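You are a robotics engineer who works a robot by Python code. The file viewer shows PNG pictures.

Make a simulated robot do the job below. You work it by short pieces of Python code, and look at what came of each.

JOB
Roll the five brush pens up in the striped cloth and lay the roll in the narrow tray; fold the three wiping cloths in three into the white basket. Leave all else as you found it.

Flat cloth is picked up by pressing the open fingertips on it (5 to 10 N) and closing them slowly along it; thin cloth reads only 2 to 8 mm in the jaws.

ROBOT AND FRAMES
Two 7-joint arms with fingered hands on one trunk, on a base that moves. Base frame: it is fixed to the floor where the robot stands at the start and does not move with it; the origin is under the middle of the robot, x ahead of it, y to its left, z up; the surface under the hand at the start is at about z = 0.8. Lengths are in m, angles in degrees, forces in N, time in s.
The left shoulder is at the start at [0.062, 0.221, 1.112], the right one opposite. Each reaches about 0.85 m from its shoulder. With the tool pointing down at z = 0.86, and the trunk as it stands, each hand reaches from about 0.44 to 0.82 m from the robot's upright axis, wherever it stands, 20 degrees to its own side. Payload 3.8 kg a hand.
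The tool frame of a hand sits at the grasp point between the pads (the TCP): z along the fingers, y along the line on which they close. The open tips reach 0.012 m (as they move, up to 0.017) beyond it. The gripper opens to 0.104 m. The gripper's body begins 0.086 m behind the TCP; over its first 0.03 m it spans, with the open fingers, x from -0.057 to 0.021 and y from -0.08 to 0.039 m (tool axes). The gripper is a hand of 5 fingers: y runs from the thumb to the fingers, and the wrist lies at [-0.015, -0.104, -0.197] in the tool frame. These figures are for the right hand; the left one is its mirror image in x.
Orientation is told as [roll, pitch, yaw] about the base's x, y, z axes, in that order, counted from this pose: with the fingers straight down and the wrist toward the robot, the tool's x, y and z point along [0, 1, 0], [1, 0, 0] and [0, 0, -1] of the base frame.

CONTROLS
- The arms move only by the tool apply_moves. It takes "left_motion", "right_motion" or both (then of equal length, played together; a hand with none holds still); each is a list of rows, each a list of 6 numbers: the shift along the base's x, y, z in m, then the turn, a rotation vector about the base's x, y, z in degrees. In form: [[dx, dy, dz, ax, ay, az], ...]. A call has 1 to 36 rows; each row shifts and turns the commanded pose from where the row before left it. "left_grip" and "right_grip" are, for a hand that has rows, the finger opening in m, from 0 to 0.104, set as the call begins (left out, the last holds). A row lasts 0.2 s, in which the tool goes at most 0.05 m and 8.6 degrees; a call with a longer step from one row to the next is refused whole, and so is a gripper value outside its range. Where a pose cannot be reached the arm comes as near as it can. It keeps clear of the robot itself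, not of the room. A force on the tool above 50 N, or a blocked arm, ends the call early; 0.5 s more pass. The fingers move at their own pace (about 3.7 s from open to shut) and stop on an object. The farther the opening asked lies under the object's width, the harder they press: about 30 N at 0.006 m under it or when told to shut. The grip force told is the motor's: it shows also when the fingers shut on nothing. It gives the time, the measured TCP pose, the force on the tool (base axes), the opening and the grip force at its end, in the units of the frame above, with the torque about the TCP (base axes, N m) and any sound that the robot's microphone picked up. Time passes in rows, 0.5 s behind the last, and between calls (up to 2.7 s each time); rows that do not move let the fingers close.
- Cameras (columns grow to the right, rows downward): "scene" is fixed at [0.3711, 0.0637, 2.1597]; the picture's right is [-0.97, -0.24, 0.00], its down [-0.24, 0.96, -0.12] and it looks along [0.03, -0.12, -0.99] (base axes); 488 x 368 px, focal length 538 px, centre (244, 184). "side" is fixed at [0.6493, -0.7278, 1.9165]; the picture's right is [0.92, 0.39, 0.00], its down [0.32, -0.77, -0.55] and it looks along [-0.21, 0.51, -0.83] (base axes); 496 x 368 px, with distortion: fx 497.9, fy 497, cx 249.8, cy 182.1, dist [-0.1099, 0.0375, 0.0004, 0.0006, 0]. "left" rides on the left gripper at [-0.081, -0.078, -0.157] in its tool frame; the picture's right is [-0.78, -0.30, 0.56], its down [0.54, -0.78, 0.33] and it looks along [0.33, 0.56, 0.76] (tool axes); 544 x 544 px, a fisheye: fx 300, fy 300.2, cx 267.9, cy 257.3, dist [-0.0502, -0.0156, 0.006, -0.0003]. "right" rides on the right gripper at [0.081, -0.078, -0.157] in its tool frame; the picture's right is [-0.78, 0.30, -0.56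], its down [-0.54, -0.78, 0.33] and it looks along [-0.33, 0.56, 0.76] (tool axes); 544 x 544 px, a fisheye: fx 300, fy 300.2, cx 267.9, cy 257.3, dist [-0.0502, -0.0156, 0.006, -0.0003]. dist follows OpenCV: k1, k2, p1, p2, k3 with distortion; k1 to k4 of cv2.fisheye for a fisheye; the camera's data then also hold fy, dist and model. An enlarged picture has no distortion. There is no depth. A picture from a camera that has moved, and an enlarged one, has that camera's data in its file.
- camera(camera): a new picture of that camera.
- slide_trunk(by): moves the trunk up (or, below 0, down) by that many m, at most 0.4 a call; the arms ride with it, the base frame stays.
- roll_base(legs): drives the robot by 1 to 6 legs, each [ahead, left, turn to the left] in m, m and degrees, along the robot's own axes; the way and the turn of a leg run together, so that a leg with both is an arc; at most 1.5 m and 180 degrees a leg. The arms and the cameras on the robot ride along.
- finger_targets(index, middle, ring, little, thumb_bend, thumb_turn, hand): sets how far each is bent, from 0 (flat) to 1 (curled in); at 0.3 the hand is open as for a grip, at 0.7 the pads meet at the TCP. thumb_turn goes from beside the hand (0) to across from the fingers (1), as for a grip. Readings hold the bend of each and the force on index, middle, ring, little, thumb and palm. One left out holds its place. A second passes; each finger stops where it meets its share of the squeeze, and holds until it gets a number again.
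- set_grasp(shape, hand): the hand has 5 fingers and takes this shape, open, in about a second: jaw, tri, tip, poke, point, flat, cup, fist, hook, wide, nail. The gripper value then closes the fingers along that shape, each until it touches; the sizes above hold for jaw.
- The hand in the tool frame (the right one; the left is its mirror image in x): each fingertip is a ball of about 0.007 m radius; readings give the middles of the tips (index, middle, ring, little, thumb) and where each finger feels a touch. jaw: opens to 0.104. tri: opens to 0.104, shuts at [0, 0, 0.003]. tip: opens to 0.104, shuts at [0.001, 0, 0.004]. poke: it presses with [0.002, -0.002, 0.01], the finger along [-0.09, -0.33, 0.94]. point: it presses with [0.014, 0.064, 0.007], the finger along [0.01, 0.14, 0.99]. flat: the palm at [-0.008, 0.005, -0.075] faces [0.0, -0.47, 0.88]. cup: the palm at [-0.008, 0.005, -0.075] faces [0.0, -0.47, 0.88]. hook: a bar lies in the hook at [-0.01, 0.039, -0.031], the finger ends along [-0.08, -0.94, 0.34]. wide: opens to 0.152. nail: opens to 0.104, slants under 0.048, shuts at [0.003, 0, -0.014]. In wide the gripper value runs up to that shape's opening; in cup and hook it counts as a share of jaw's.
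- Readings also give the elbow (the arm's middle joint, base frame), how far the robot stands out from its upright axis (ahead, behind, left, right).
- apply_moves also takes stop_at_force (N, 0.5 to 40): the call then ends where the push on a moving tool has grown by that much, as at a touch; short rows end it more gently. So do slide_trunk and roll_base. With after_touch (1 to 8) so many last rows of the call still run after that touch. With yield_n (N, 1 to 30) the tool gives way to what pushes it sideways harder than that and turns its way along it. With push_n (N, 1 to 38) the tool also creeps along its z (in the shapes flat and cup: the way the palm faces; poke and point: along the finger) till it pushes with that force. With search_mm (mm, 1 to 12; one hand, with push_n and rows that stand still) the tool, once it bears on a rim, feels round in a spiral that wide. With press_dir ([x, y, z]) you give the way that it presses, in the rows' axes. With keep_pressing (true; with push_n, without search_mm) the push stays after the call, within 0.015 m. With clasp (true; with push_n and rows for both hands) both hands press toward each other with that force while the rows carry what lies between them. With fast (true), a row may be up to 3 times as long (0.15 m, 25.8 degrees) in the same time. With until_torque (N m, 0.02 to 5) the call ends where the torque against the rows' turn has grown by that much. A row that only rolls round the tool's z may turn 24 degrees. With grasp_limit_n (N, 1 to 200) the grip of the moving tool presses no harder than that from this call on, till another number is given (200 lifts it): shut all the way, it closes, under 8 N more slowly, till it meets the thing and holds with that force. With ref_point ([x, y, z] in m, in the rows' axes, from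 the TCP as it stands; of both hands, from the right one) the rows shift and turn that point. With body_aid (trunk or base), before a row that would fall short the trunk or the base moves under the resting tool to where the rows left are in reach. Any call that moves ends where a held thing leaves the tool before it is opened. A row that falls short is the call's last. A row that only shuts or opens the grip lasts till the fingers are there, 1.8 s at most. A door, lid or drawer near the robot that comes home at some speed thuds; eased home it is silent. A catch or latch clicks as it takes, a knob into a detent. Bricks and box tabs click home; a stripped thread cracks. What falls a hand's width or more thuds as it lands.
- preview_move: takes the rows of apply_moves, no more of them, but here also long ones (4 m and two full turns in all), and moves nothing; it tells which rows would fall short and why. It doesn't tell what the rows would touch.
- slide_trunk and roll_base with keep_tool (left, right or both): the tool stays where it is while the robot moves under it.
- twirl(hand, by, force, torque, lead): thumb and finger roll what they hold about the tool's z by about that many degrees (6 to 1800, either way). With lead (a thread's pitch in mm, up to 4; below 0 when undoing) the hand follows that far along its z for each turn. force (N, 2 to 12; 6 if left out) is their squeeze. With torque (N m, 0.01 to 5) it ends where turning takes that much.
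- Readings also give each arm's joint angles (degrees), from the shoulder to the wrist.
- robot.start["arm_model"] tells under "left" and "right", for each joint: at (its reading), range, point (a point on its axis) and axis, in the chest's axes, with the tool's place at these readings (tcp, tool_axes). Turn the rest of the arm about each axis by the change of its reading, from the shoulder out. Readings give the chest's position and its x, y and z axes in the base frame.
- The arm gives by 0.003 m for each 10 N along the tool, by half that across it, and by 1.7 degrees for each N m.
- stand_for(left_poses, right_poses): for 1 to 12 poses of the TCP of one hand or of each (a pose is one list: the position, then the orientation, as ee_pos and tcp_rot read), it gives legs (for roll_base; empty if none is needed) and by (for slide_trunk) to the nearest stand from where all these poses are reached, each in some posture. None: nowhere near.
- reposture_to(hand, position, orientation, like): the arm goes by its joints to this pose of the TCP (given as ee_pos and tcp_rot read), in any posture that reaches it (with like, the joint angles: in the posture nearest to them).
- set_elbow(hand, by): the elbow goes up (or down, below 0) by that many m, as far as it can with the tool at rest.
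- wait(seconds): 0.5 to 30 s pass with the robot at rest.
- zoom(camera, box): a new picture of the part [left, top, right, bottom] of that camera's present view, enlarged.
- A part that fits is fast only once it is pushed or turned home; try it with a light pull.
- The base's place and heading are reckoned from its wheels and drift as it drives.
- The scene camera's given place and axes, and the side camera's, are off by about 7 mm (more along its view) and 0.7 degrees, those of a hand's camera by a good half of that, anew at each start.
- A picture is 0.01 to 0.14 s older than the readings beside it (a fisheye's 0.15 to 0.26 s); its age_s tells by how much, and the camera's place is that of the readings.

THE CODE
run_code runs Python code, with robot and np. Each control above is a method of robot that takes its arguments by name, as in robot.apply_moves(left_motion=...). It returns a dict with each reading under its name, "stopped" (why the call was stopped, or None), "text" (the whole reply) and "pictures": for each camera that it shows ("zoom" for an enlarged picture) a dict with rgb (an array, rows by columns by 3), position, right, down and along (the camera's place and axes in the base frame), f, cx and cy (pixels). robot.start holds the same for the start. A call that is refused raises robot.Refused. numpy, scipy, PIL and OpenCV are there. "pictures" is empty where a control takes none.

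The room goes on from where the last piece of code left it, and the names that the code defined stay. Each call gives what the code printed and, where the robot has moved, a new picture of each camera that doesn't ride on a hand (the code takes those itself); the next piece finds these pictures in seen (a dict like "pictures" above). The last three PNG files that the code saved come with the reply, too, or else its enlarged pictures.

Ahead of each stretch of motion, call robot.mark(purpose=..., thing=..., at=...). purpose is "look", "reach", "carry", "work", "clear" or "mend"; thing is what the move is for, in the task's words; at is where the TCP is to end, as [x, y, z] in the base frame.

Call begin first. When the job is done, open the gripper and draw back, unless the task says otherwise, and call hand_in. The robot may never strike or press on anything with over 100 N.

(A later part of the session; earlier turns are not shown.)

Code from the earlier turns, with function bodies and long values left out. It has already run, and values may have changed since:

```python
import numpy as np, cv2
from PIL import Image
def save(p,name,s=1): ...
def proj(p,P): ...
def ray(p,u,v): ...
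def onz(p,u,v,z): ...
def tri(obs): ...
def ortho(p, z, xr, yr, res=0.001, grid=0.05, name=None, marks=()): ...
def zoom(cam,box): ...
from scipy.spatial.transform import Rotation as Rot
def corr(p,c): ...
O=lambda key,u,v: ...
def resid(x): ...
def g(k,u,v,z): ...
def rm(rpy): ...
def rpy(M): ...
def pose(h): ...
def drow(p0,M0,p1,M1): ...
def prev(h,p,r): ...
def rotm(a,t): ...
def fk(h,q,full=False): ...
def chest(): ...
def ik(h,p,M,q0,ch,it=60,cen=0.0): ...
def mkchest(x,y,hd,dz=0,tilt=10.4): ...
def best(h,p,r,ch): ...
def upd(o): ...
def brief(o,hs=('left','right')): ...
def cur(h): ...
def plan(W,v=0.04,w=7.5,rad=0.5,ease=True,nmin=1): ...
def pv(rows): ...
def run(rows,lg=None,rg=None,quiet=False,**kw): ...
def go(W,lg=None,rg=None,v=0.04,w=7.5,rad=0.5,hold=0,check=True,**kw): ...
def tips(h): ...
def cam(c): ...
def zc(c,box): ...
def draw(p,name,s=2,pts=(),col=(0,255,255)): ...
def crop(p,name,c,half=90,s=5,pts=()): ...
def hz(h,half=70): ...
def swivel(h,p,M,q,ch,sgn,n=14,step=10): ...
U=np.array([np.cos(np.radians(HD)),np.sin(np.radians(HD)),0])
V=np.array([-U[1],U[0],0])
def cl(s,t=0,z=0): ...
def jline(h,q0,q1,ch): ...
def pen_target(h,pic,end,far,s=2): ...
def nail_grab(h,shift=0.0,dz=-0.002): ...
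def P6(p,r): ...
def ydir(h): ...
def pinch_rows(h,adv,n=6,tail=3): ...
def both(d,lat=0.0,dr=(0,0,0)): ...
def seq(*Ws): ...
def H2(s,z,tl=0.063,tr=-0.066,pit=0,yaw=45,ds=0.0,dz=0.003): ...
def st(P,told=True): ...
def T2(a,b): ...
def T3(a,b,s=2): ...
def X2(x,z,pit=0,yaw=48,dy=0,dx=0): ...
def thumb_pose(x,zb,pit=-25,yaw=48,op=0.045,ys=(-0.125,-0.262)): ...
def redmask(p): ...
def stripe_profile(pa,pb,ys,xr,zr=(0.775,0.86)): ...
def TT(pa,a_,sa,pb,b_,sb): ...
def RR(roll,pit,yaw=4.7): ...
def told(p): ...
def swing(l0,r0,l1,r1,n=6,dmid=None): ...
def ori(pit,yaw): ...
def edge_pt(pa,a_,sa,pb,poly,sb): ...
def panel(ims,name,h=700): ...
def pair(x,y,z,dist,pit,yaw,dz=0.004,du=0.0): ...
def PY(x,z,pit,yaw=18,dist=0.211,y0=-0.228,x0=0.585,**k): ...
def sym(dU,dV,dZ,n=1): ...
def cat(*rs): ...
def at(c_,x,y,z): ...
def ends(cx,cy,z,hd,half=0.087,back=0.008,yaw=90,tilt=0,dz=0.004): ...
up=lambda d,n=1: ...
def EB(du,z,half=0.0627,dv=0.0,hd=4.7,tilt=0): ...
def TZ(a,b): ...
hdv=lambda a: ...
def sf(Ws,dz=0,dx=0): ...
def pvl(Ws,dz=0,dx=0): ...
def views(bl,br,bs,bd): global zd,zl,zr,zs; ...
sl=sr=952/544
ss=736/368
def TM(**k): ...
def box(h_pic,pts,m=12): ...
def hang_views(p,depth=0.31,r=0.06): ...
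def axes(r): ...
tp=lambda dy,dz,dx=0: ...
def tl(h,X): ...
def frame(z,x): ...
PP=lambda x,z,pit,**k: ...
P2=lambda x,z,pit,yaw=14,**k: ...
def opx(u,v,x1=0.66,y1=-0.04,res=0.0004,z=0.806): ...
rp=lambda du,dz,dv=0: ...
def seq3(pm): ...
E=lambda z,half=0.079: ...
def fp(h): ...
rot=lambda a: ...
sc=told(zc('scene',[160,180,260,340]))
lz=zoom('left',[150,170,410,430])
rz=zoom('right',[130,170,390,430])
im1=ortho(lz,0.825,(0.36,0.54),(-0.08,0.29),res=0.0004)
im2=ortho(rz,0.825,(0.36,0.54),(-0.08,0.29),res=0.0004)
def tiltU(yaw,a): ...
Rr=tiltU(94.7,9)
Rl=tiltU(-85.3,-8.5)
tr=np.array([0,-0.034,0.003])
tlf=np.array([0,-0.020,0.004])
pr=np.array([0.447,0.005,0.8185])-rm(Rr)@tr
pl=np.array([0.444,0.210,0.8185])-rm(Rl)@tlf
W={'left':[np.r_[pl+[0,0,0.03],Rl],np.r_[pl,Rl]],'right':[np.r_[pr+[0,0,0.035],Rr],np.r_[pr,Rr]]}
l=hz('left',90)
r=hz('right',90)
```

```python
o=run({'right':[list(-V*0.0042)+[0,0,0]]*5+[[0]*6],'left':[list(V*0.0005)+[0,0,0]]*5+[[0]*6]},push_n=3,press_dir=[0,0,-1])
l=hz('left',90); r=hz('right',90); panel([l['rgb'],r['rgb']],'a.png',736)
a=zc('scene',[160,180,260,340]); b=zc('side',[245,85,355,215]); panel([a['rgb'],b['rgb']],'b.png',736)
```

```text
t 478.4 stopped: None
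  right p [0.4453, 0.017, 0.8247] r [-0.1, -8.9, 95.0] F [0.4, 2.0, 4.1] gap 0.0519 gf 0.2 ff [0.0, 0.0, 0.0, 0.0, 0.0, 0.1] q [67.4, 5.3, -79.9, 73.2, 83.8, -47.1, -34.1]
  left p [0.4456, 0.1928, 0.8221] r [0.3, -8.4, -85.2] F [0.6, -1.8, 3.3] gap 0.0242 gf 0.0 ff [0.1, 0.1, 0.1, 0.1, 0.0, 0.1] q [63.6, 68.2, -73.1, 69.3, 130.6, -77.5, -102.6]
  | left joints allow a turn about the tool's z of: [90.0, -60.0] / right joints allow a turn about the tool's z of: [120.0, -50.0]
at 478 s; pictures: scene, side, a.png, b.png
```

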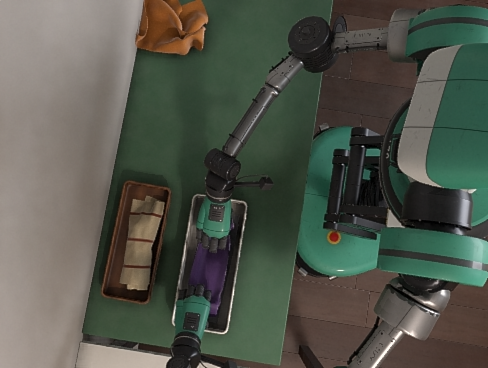

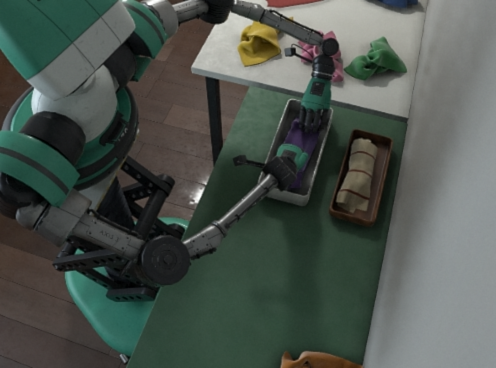

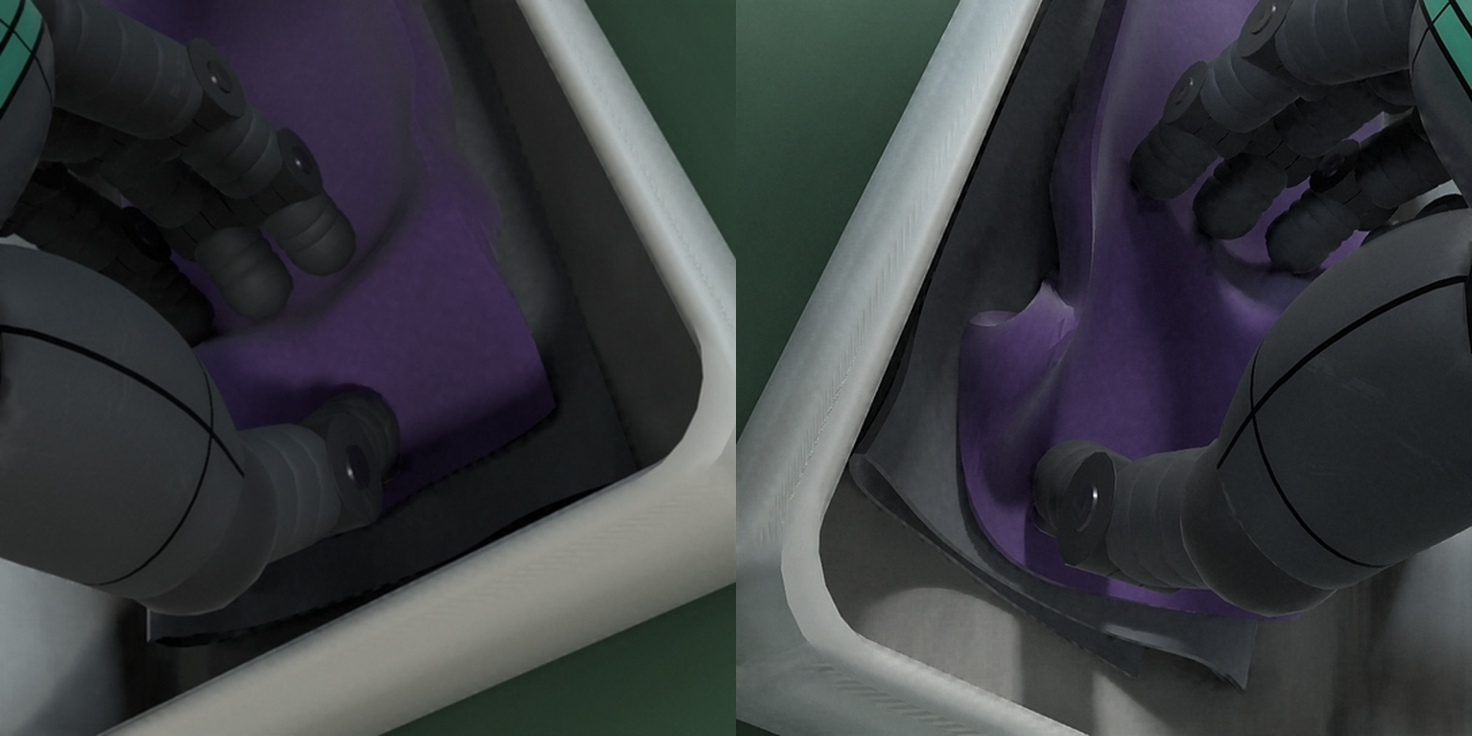

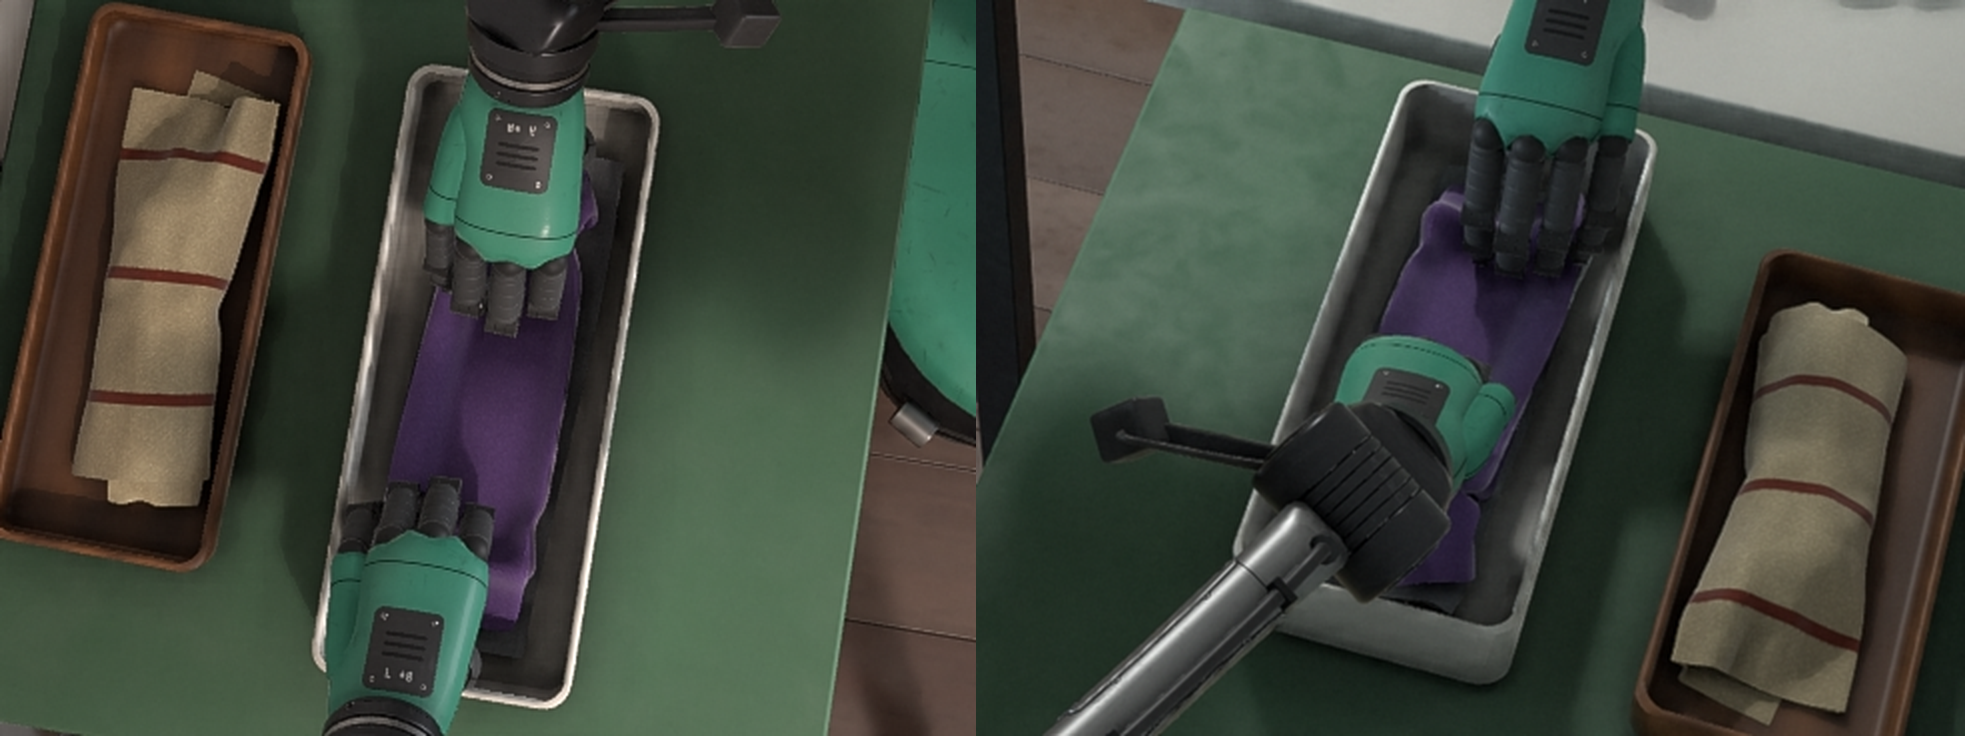

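```python
sc=told(zc('scene',[128,0,214,65])); sd=told(zc('side',[265,320,375,368]))
panel([sc['rgb']],'a.png',1100)
ortho(sc,0.803,(0.58,0.82),(-0.66,-0.36),res=0.0003,name='b.png')
panel([sd['rgb']],'c.png',736)
```

```text
at 478 s; pictures: a.png, b.png, c.png
```

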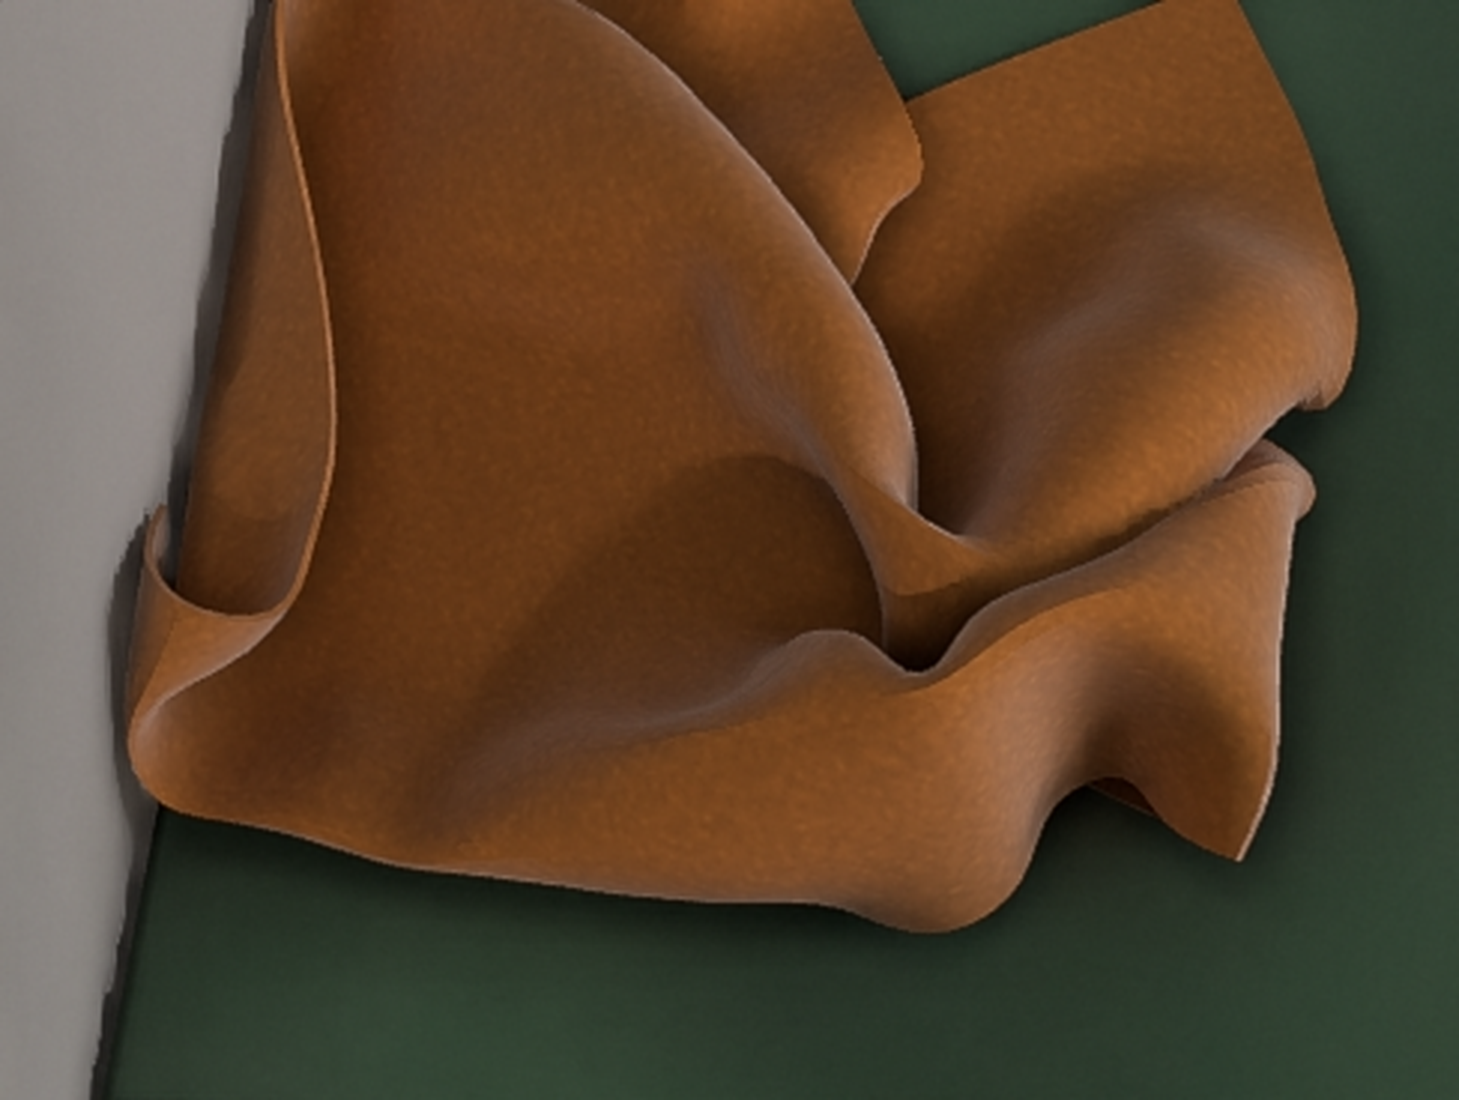

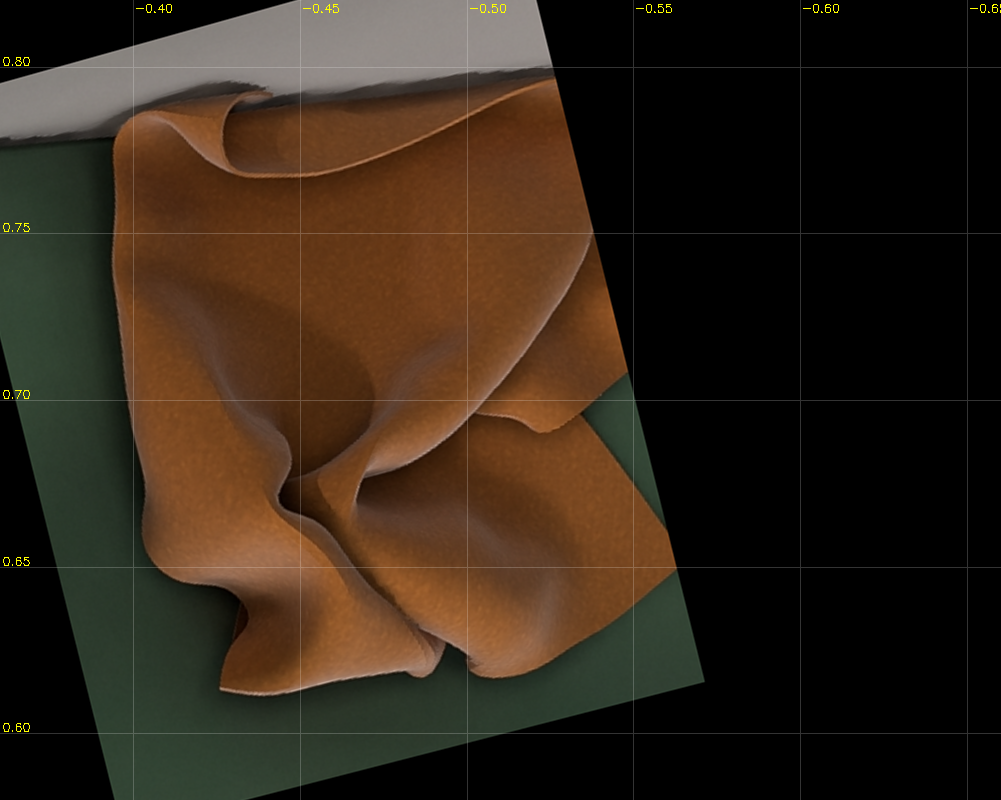

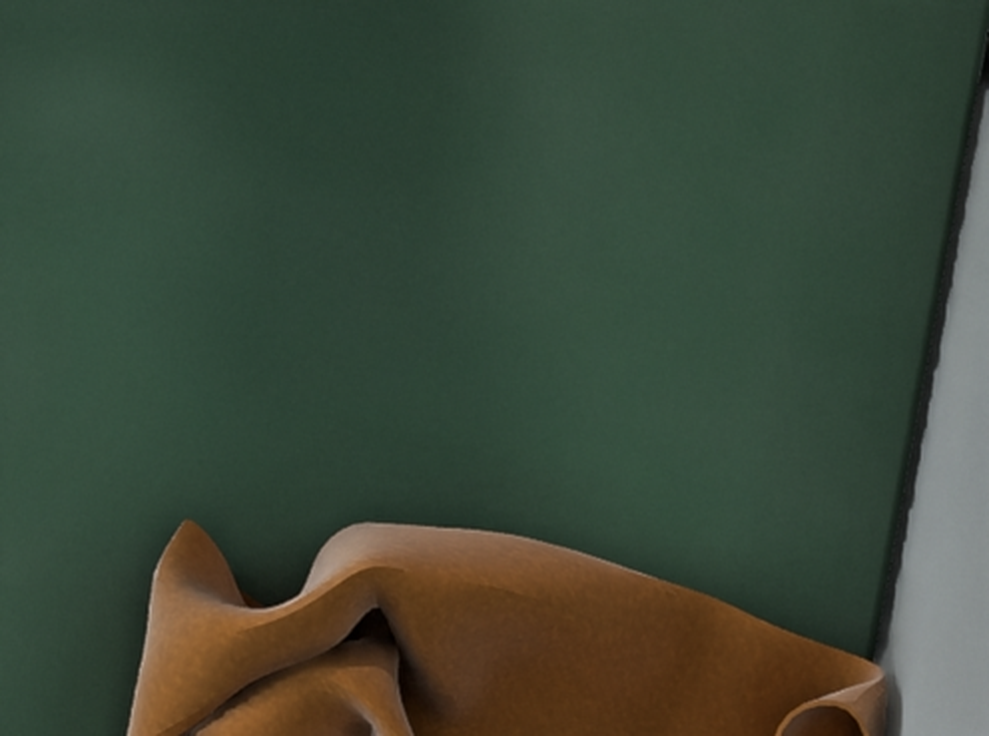

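```python
for k,v in list(globals().items()):
    if k.startswith('_'): continue
    try:
        if isinstance(v,(np.ndarray,list)) and np.shape(v)==(6,): print(k,np.round(np.array(v,float),3))
    except Exception: pass
print(pvl([{'right':[0.45,0.0,0.93,0,0,90],'left':[0.445,0.19,0.93,0,0,-85]},
           {'right':[0.58,-0.30,0.95,0,0,85],'left':[0.47,0.02,0.98,-40,0,-45]},
           {'right':[0.657,-0.535,0.88,0,0,80],'left':[0.49,-0.15,0.98,-80,0,0]},
           {'right':[0.657,-0.535,0.806,0,0,80]},
           {'right':[0.60,-0.45,1.0,0,0,60]},
           {'right':[0.52,-0.35,1.16,10,-10,20]}]))
```

```text
c [  0.445   0.183   0.825   0.      0.3   -85.2  ]
cR [ 0.31  -0.272  0.837  0.3    0.3   20.6  ]
cL [  0.316  -0.117   0.841  -0.4     0.2   -20.9  ]
w [ 0.515 -0.315  0.842 32.087 60.078 40.483]
l0 [  0.537  -0.165   0.816   0.3     0.3   -86.9  ]
r0 [ 0.547 -0.28   0.813  0.2   -0.1   93.1  ]
l1 [  0.56   -0.235   1.14  -25.     -5.     18.   ]
r1 [  0.505  -0.385   1.13  -25.      0.     55.   ]
Lt [  0.53   -0.16    0.826   0.2    -0.3   -81.1  ]
Rt [ 0.556 -0.308  0.822  0.1   -0.1   99.1  ]
right hand would fall short: row 4 (row 4: the arm is stretched; short by 0.019 m and 0.0 degrees; another posture of the arm reaches the last pose; with body_aid the robot looks for a place from which the rows are in reach)
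left fingertips at the last pose, as now bent (base frame): [[0.509, -0.154, 0.983], [0.509, -0.151, 0.966], [0.51, -0.144, 0.95], [0.512, -0.129, 0.937], [0.471, -0.152, 0.977]]
right fingertips at the last pose, as now bent (base frame): [[0.549, -0.333, 1.161], [0.555, -0.349, 1.159], [0.562, -0.365, 1.159], [0.568, -0.38, 1.169], [0.49, -0.361, 1.149]]
at 478 s; pictures: scene, side
```

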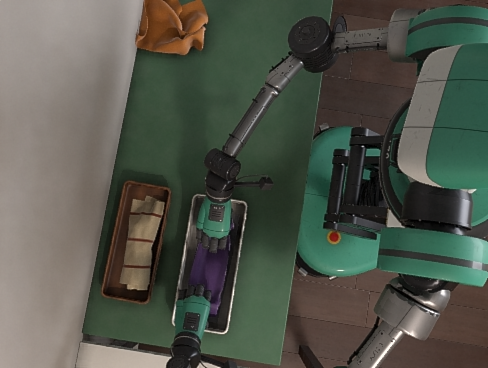

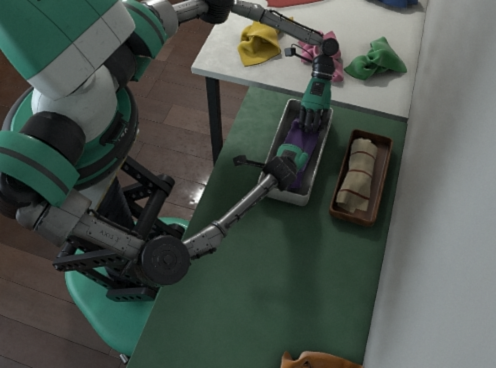

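```python
def first(t): return t.split('\n')[0][:170]
for yaw in (75,70,65,60):
    print(yaw,first(pvl([{'right':[0.45,0.0,0.93,0,0,90]},{'right':[0.58,-0.30,0.95,0,0,80]},{'right':[0.657,-0.535,0.88,0,0,yaw]},{'right':[0.657,-0.535,0.804,0,0,yaw]}])))
# tilt about the closing axis (keeps thumb and index level)
for yaw in (83,78):
  for t in (6,10,14):
    Rm=Rot.from_rotvec(np.array([np.cos(np.radians(yaw)),np.sin(np.radians(yaw)),0])*np.radians(-t)).as_matrix()@rm([0,0,yaw])
    print(yaw,t,Rm[:,2].round(2),first(pvl([{'right':[0.45,0.0,0.93,0,0,90]},{'right':[0.58,-0.30,0.95,0,0,80]},{'right':np.r_[0.657,-0.535,0.88,rpy(Rm)]},{'right':np.r_[0.657,-0.535,0.804,rpy(Rm)]}])))
```

```text
75 every row is in reach
70 every row is in reach
65 every row is in reach
60 every row is in reach
83 6 [ 0.1  -0.01 -0.99] every row is in reach
83 10 [ 0.17 -0.02 -0.98] every row is in reach
83 14 [ 0.24 -0.03 -0.97] every row is in reach
78 6 [ 0.1  -0.02 -0.99] every row is in reach
78 10 [ 0.17 -0.04 -0.98] every row is in reach
78 14 [ 0.24 -0.05 -0.97] every row is in reach
at 478 s; pictures: scene, side
```

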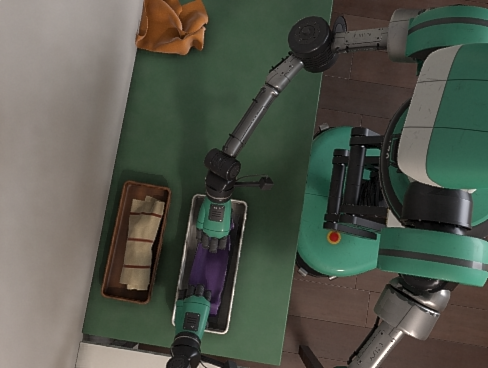

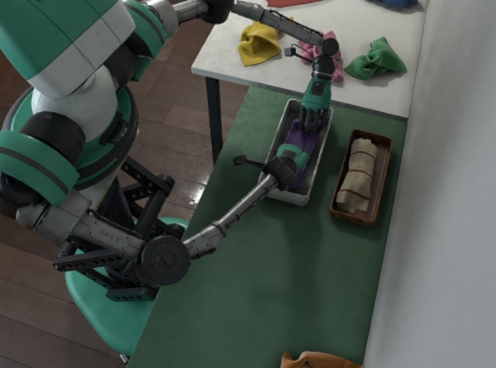

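```python
def tiltY(yaw,t): return rpy(Rot.from_rotvec(np.array([np.cos(np.radians(yaw)),np.sin(np.radians(yaw)),0])*np.radians(-t)).as_matrix()@rm([0,0,yaw]))
RO=tiltY(83,7)
robot.mark(purpose='reach',thing='orange wiping cloth',at=[0.657,-0.538,0.81])
cl,cr=cur('left'),cur('right')
W={'right':[at(cr,cr[0],cr[1],0.92),np.r_[0.52,-0.20,0.96,0,0,90],np.r_[0.64,-0.52,0.95,RO],np.r_[0.652,-0.542,0.875,RO]],
   'left':[at(cl,cl[0],cl[1],0.92),np.r_[0.455,0.12,0.97,-25,0,-62],np.r_[0.48,-0.08,0.985,-70,0,-10],np.r_[0.49,-0.13,0.985,-80,0,0]]}
o=go(W,v=0.045,rad=[0.45,0.5,0.5])
r=hz('right',110); panel([r['rgb']],'a.png',1088)
```

```text
preview 19 rows: every row is in reach
t 482.9 stopped: None
  right p [0.653, -0.5423, 0.8727] r [-7.0, -0.1, 82.7] F [-0.3, 0.1, -0.1] gap 0.053 gf 0.1 ff [0.1, 0.0, 0.0, 0.0, 0.0, 0.0] q [72.6, 46.8, -58.6, 46.0, 105.9, -78.4, -89.7]
  left p [0.4893, -0.1297, 0.9831] r [-80.3, 0.0, 0.1] F [0.0, 0.0, -1.3] gap 0.0226 gf 0.0 ff [0.1, 0.0, 0.0, 0.0, 0.0, 0.0] q [42.9, 64.3, -58.1, 115.2, 150.5, -10.9, -4.8]
  | left joints allow a turn about the tool's z of: [180.0, -10.0] / right joints allow a turn about the tool's z of: [220.0, -10.0]
at 483 s; pictures: scene, side, a.png
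```

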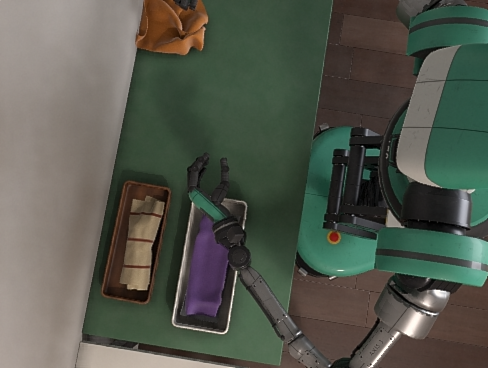

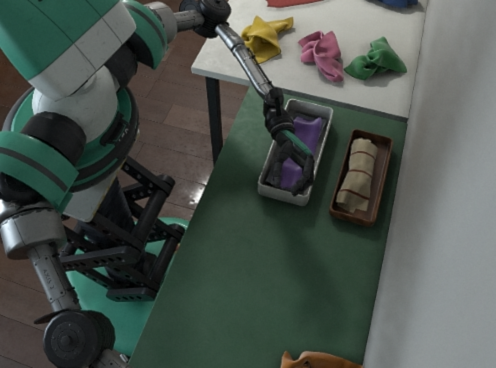

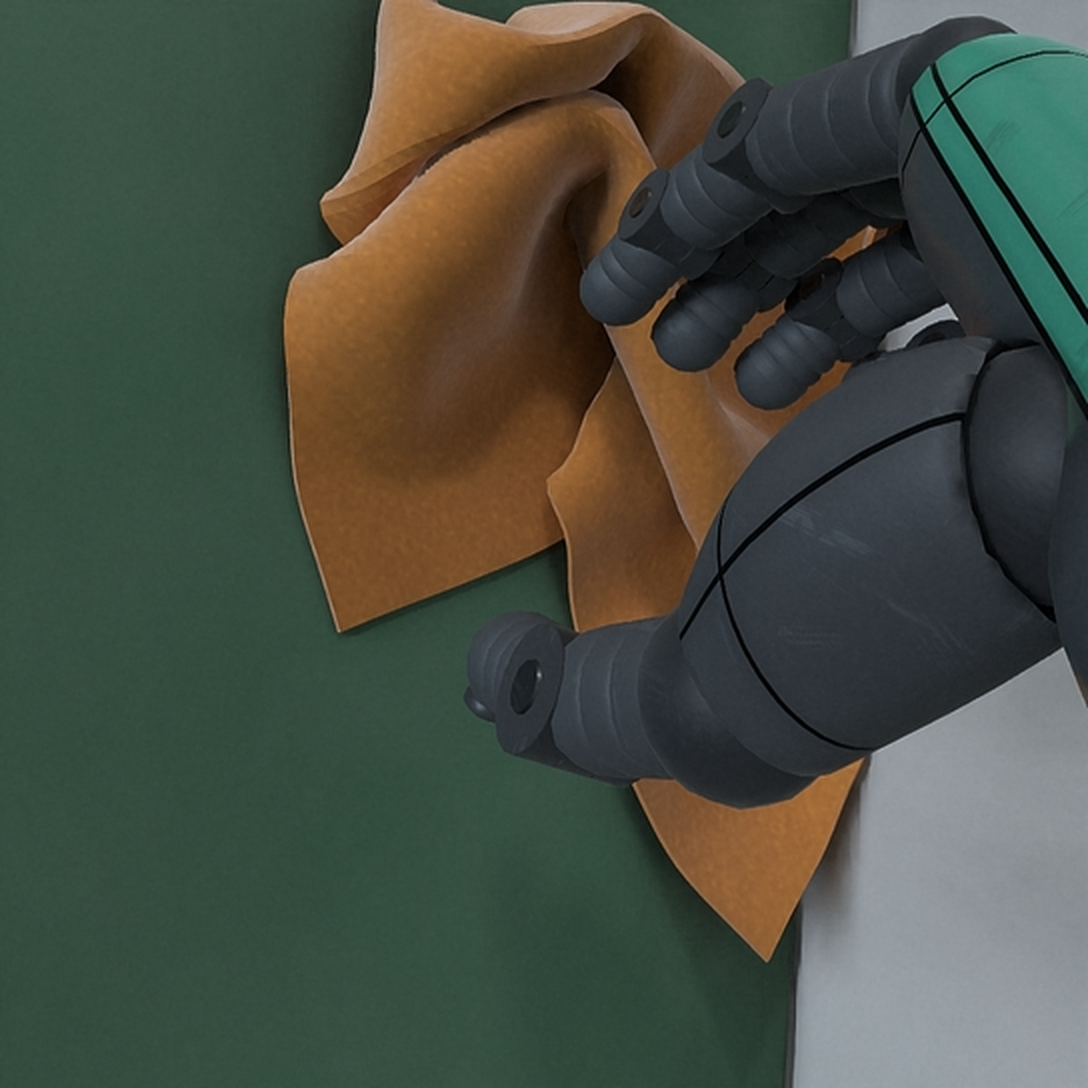

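```python
s=2.0
for z in (0.801,0.804):
    print(z,[onz(r,u/s,v/s,z).round(4) for u,v in [(338,631),(563,540),(300,510),(290,420),(400,482),(768,962)]])
print(tips('right').round(4))
# told vs seen fingertips
for nm,(u,v),i in [('index',(615,290),0),('middle',(688,336),1),('ring',(770,374),2),('thumb',(503,647),4)]:
    t=tips('right')[i]; print(nm,(t-onz(r,u/s,v/s,t[2])).round(4))
im=ortho(r,0.803,(0.59,0.73),(-0.60,-0.46),res=0.00015,grid=0.01,name='b.png')
a=zc('scene',[160,180,260,340]); b=zc('side',[245,85,355,215]); panel([a['rgb'],b['rgb']],'c.png',736)
```

```text
0.801 [array([ 0.6551, -0.5624,  0.801 ]), array([ 0.7022, -0.527 ,  0.801 ]), array([ 0.6396, -0.544 ,  0.801 ]), array([ 0.6315, -0.5286,  0.801 ]), array([ 0.6585, -0.5306,  0.801 ]), array([ 0.7856, -0.5972,  0.801 ])]
0.804 [array([ 0.6536, -0.563 ,  0.804 ]), array([ 0.7   , -0.5281,  0.804 ]), array([ 0.6383, -0.5449,  0.804 ]), array([ 0.6302, -0.5297,  0.804 ]), array([ 0.657 , -0.5317,  0.804 ]), array([ 0.7823, -0.5974,  0.804 ])]
[[ 0.6512 -0.5091  0.8687]
 [ 0.6686 -0.5115  0.8713]
 [ 0.6848 -0.5124  0.876 ]
 [ 0.6981 -0.5118  0.8903]
 [ 0.6494 -0.5757  0.8692]]
index [-0.0006 -0.0016  0.    ]
middle [ 0.001  -0.0022  0.    ]
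ring [ 0.0005 -0.0024  0.    ]
thumb [ 0.0032 -0.0052  0.    ]
at 483 s; pictures: b.png, c.png
```

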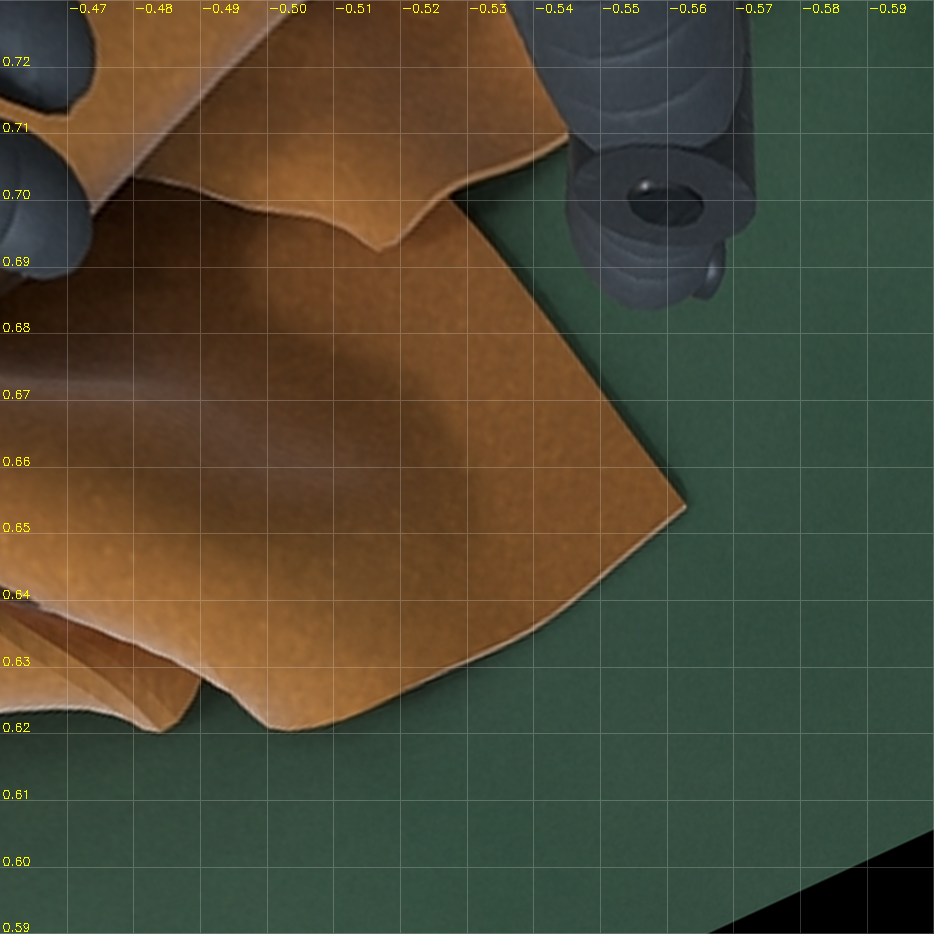

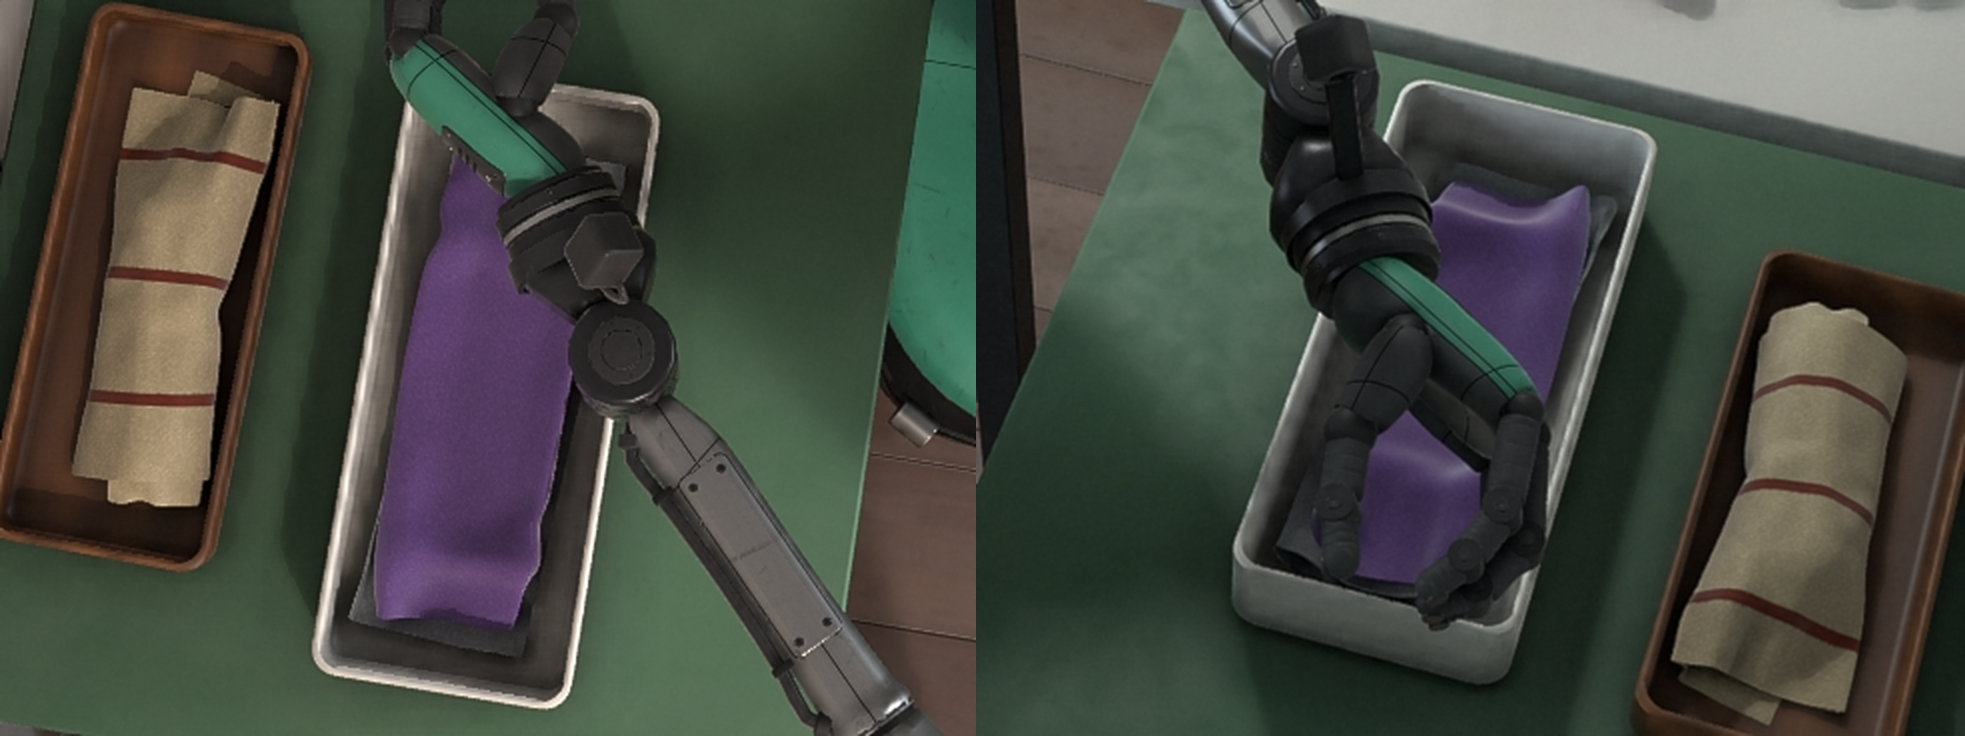

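```python
robot.mark(purpose='reach',thing='orange wiping cloth',at=[0.659,-0.524,0.81])
W={'right':[np.r_[0.658,-0.527,0.84,RO],np.r_[0.659,-0.524,0.8105,RO]]}
o=go(W,rg=0.035,v=0.018)
print(tips('right').round(4))
r=hz('right',70); panel([r['rgb']],'a.png',952)
```

```text
preview 5 rows: every row is in reach
t 484.5 stopped: None
  right p [0.6591, -0.524, 0.8108] r [-7.0, 0.0, 83.1] F [0.3, 0.0, 1.2] gap 0.0363 gf 0.1 ff [0.9, 0.1, 0.1, 0.0, 0.0, 0.1] q [70.5, 40.0, -61.9, 36.4, 108.0, -73.7, -96.5]
  | right joints allow a turn about the tool's z of: [50.0, 0.0]
[[ 0.6566 -0.4992  0.8066]
 [ 0.6731 -0.4997  0.8097]
 [ 0.6899 -0.5022  0.814 ]
 [ 0.7024 -0.5023  0.8279]
 [ 0.6558 -0.5484  0.8085]]
at 484 s; pictures: scene, side, a.png
```

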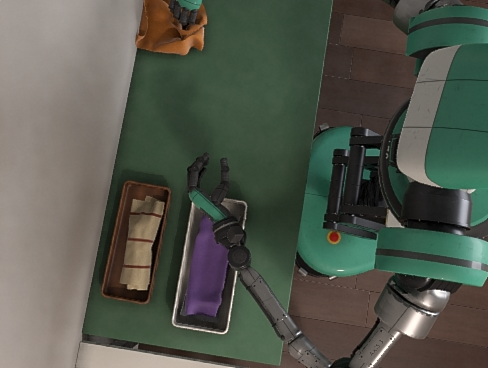

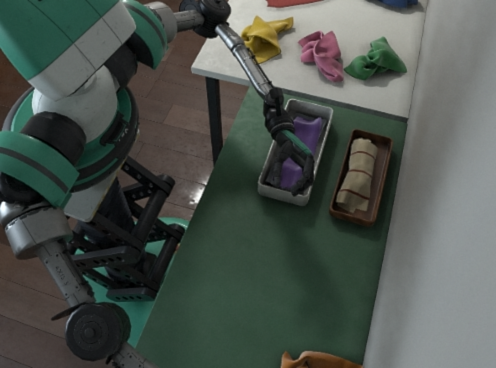

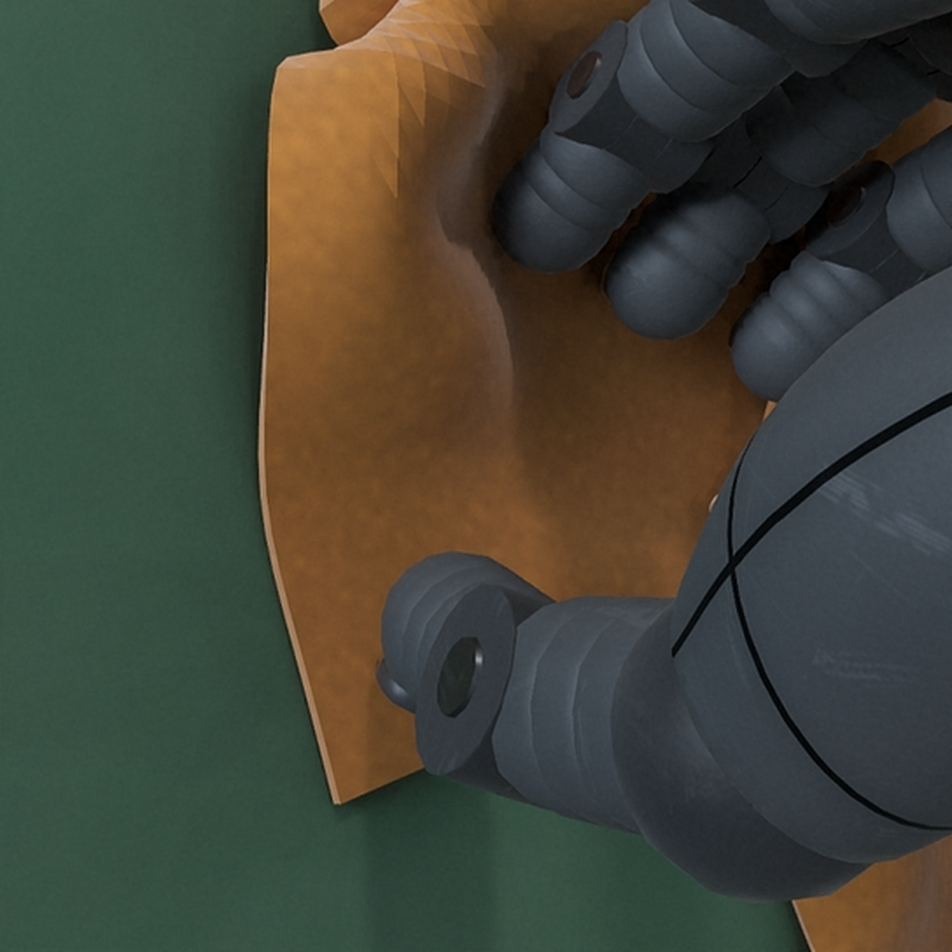

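```python
o=run({'right':[[0,0,-0.0015,1.2,0,0],[0,0,-0.001,1.2,0,0],[0]*6]},push_n=6.5)
o=run({'right':pinch_rows('right',0.006,6,5)},rg=0.0,push_n=6.5,grasp_limit_n=15)
print(tips('right').round(4))
r=hz('right',70); panel([r['rgb']],'a.png',952)
```

```text
t 485.3 stopped: None
  right p [0.6591, -0.5241, 0.8106] r [-6.9, -2.4, 82.9] F [-1.2, -1.1, 10.1] gap 0.0359 gf 0.1 ff [0.0, 0.0, 0.0, 0.1, 3.2, 0.0] q [70.5, 38.6, -60.4, 32.4, 109.5, -75.0, -99.2]
  | right joints allow a turn about the tool's z of: [50.0, 0.0]
t 487.7 stopped: None
  right p [0.6594, -0.5185, 0.8109] r [-6.9, -2.6, 82.9] F [0.1, -1.4, 5.3] gap 0.0 gf 14.4 ff [0.0, 0.1, 0.0, 0.0, 0.6, 0.0] q [70.0, 39.0, -60.2, 34.3, 109.3, -74.4, -98.1]
  | right joints allow a turn about the tool's z of: [50.0, 0.0]
[[ 0.6526 -0.5156  0.8055]
 [ 0.6725 -0.5163  0.8085]
 [ 0.6873 -0.5219  0.8147]
 [ 0.7003 -0.5243  0.8281]
 [ 0.6608 -0.5261  0.807 ]]
at 488 s; pictures: scene, side, a.png
```

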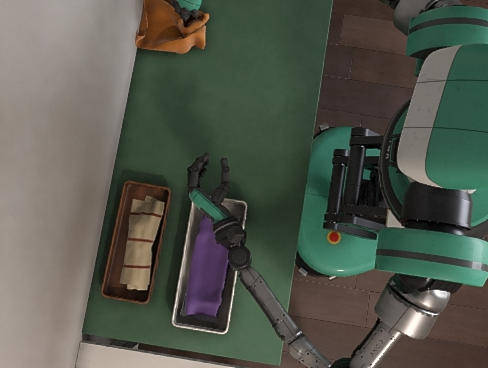

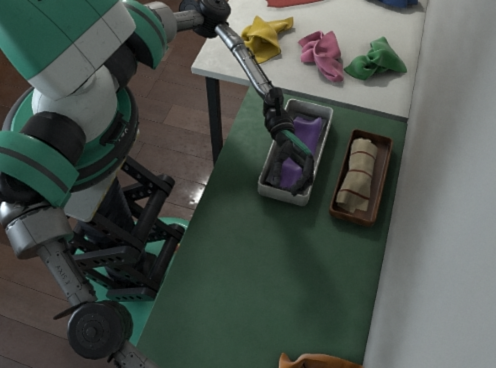

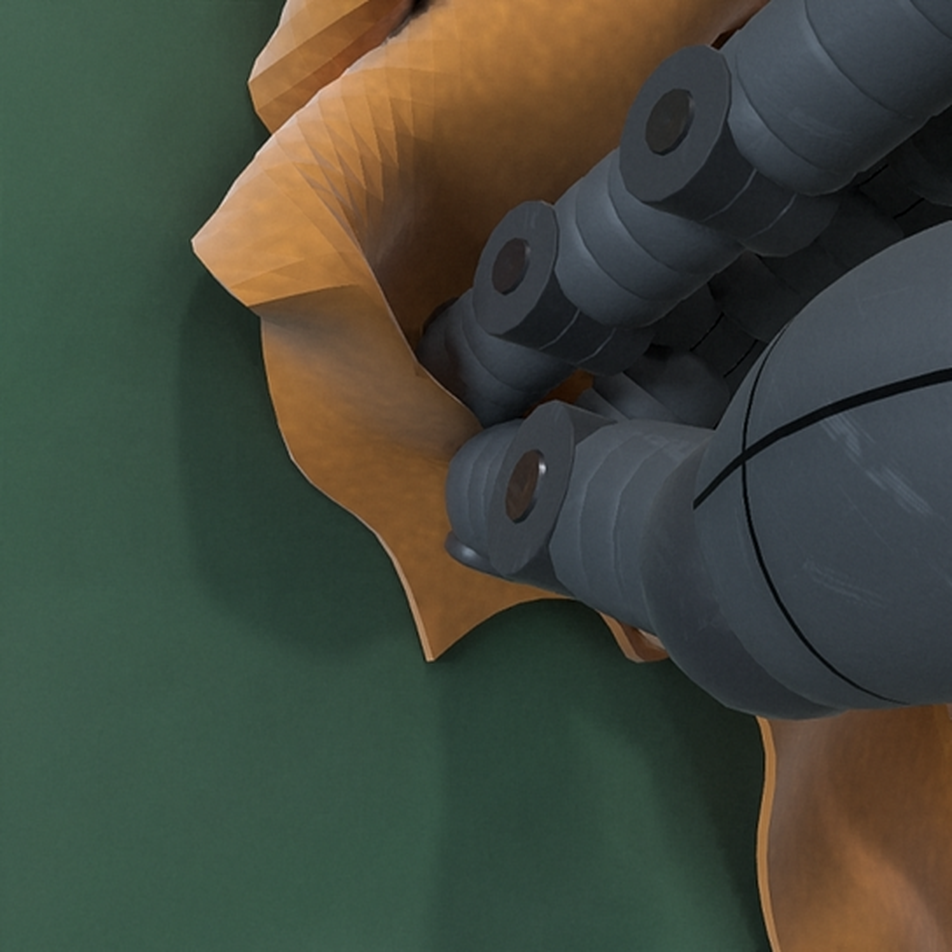

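```python
robot.mark(purpose='carry',thing='orange wiping cloth',at=[0.52,-0.35,1.16])
c=cur('right')
W={'right':[at(c,c[0]-0.002,c[1],0.84),np.r_[0.645,-0.51,0.90,-5,-2,78]]}
o=go(W,v=0.025)
r=hz('right',130); panel([r['rgb']],'a.png',952)
```

```text
preview 5 rows: every row is in reach
t 489.3 stopped: None
  right p [0.645, -0.5102, 0.8958] r [-4.7, -1.6, 78.4] F [0.2, 0.0, -0.2] gap 0.0 gf 15.7 ff [0.0, 0.1, 0.1, 0.1, 0.0, 0.0] q [71.7, 50.2, -58.4, 57.1, 106.5, -75.6, -77.2]
  | right joints allow a turn about the tool's z of: [220.0, -30.0]
at 489 s; pictures: scene, side, a.png
```

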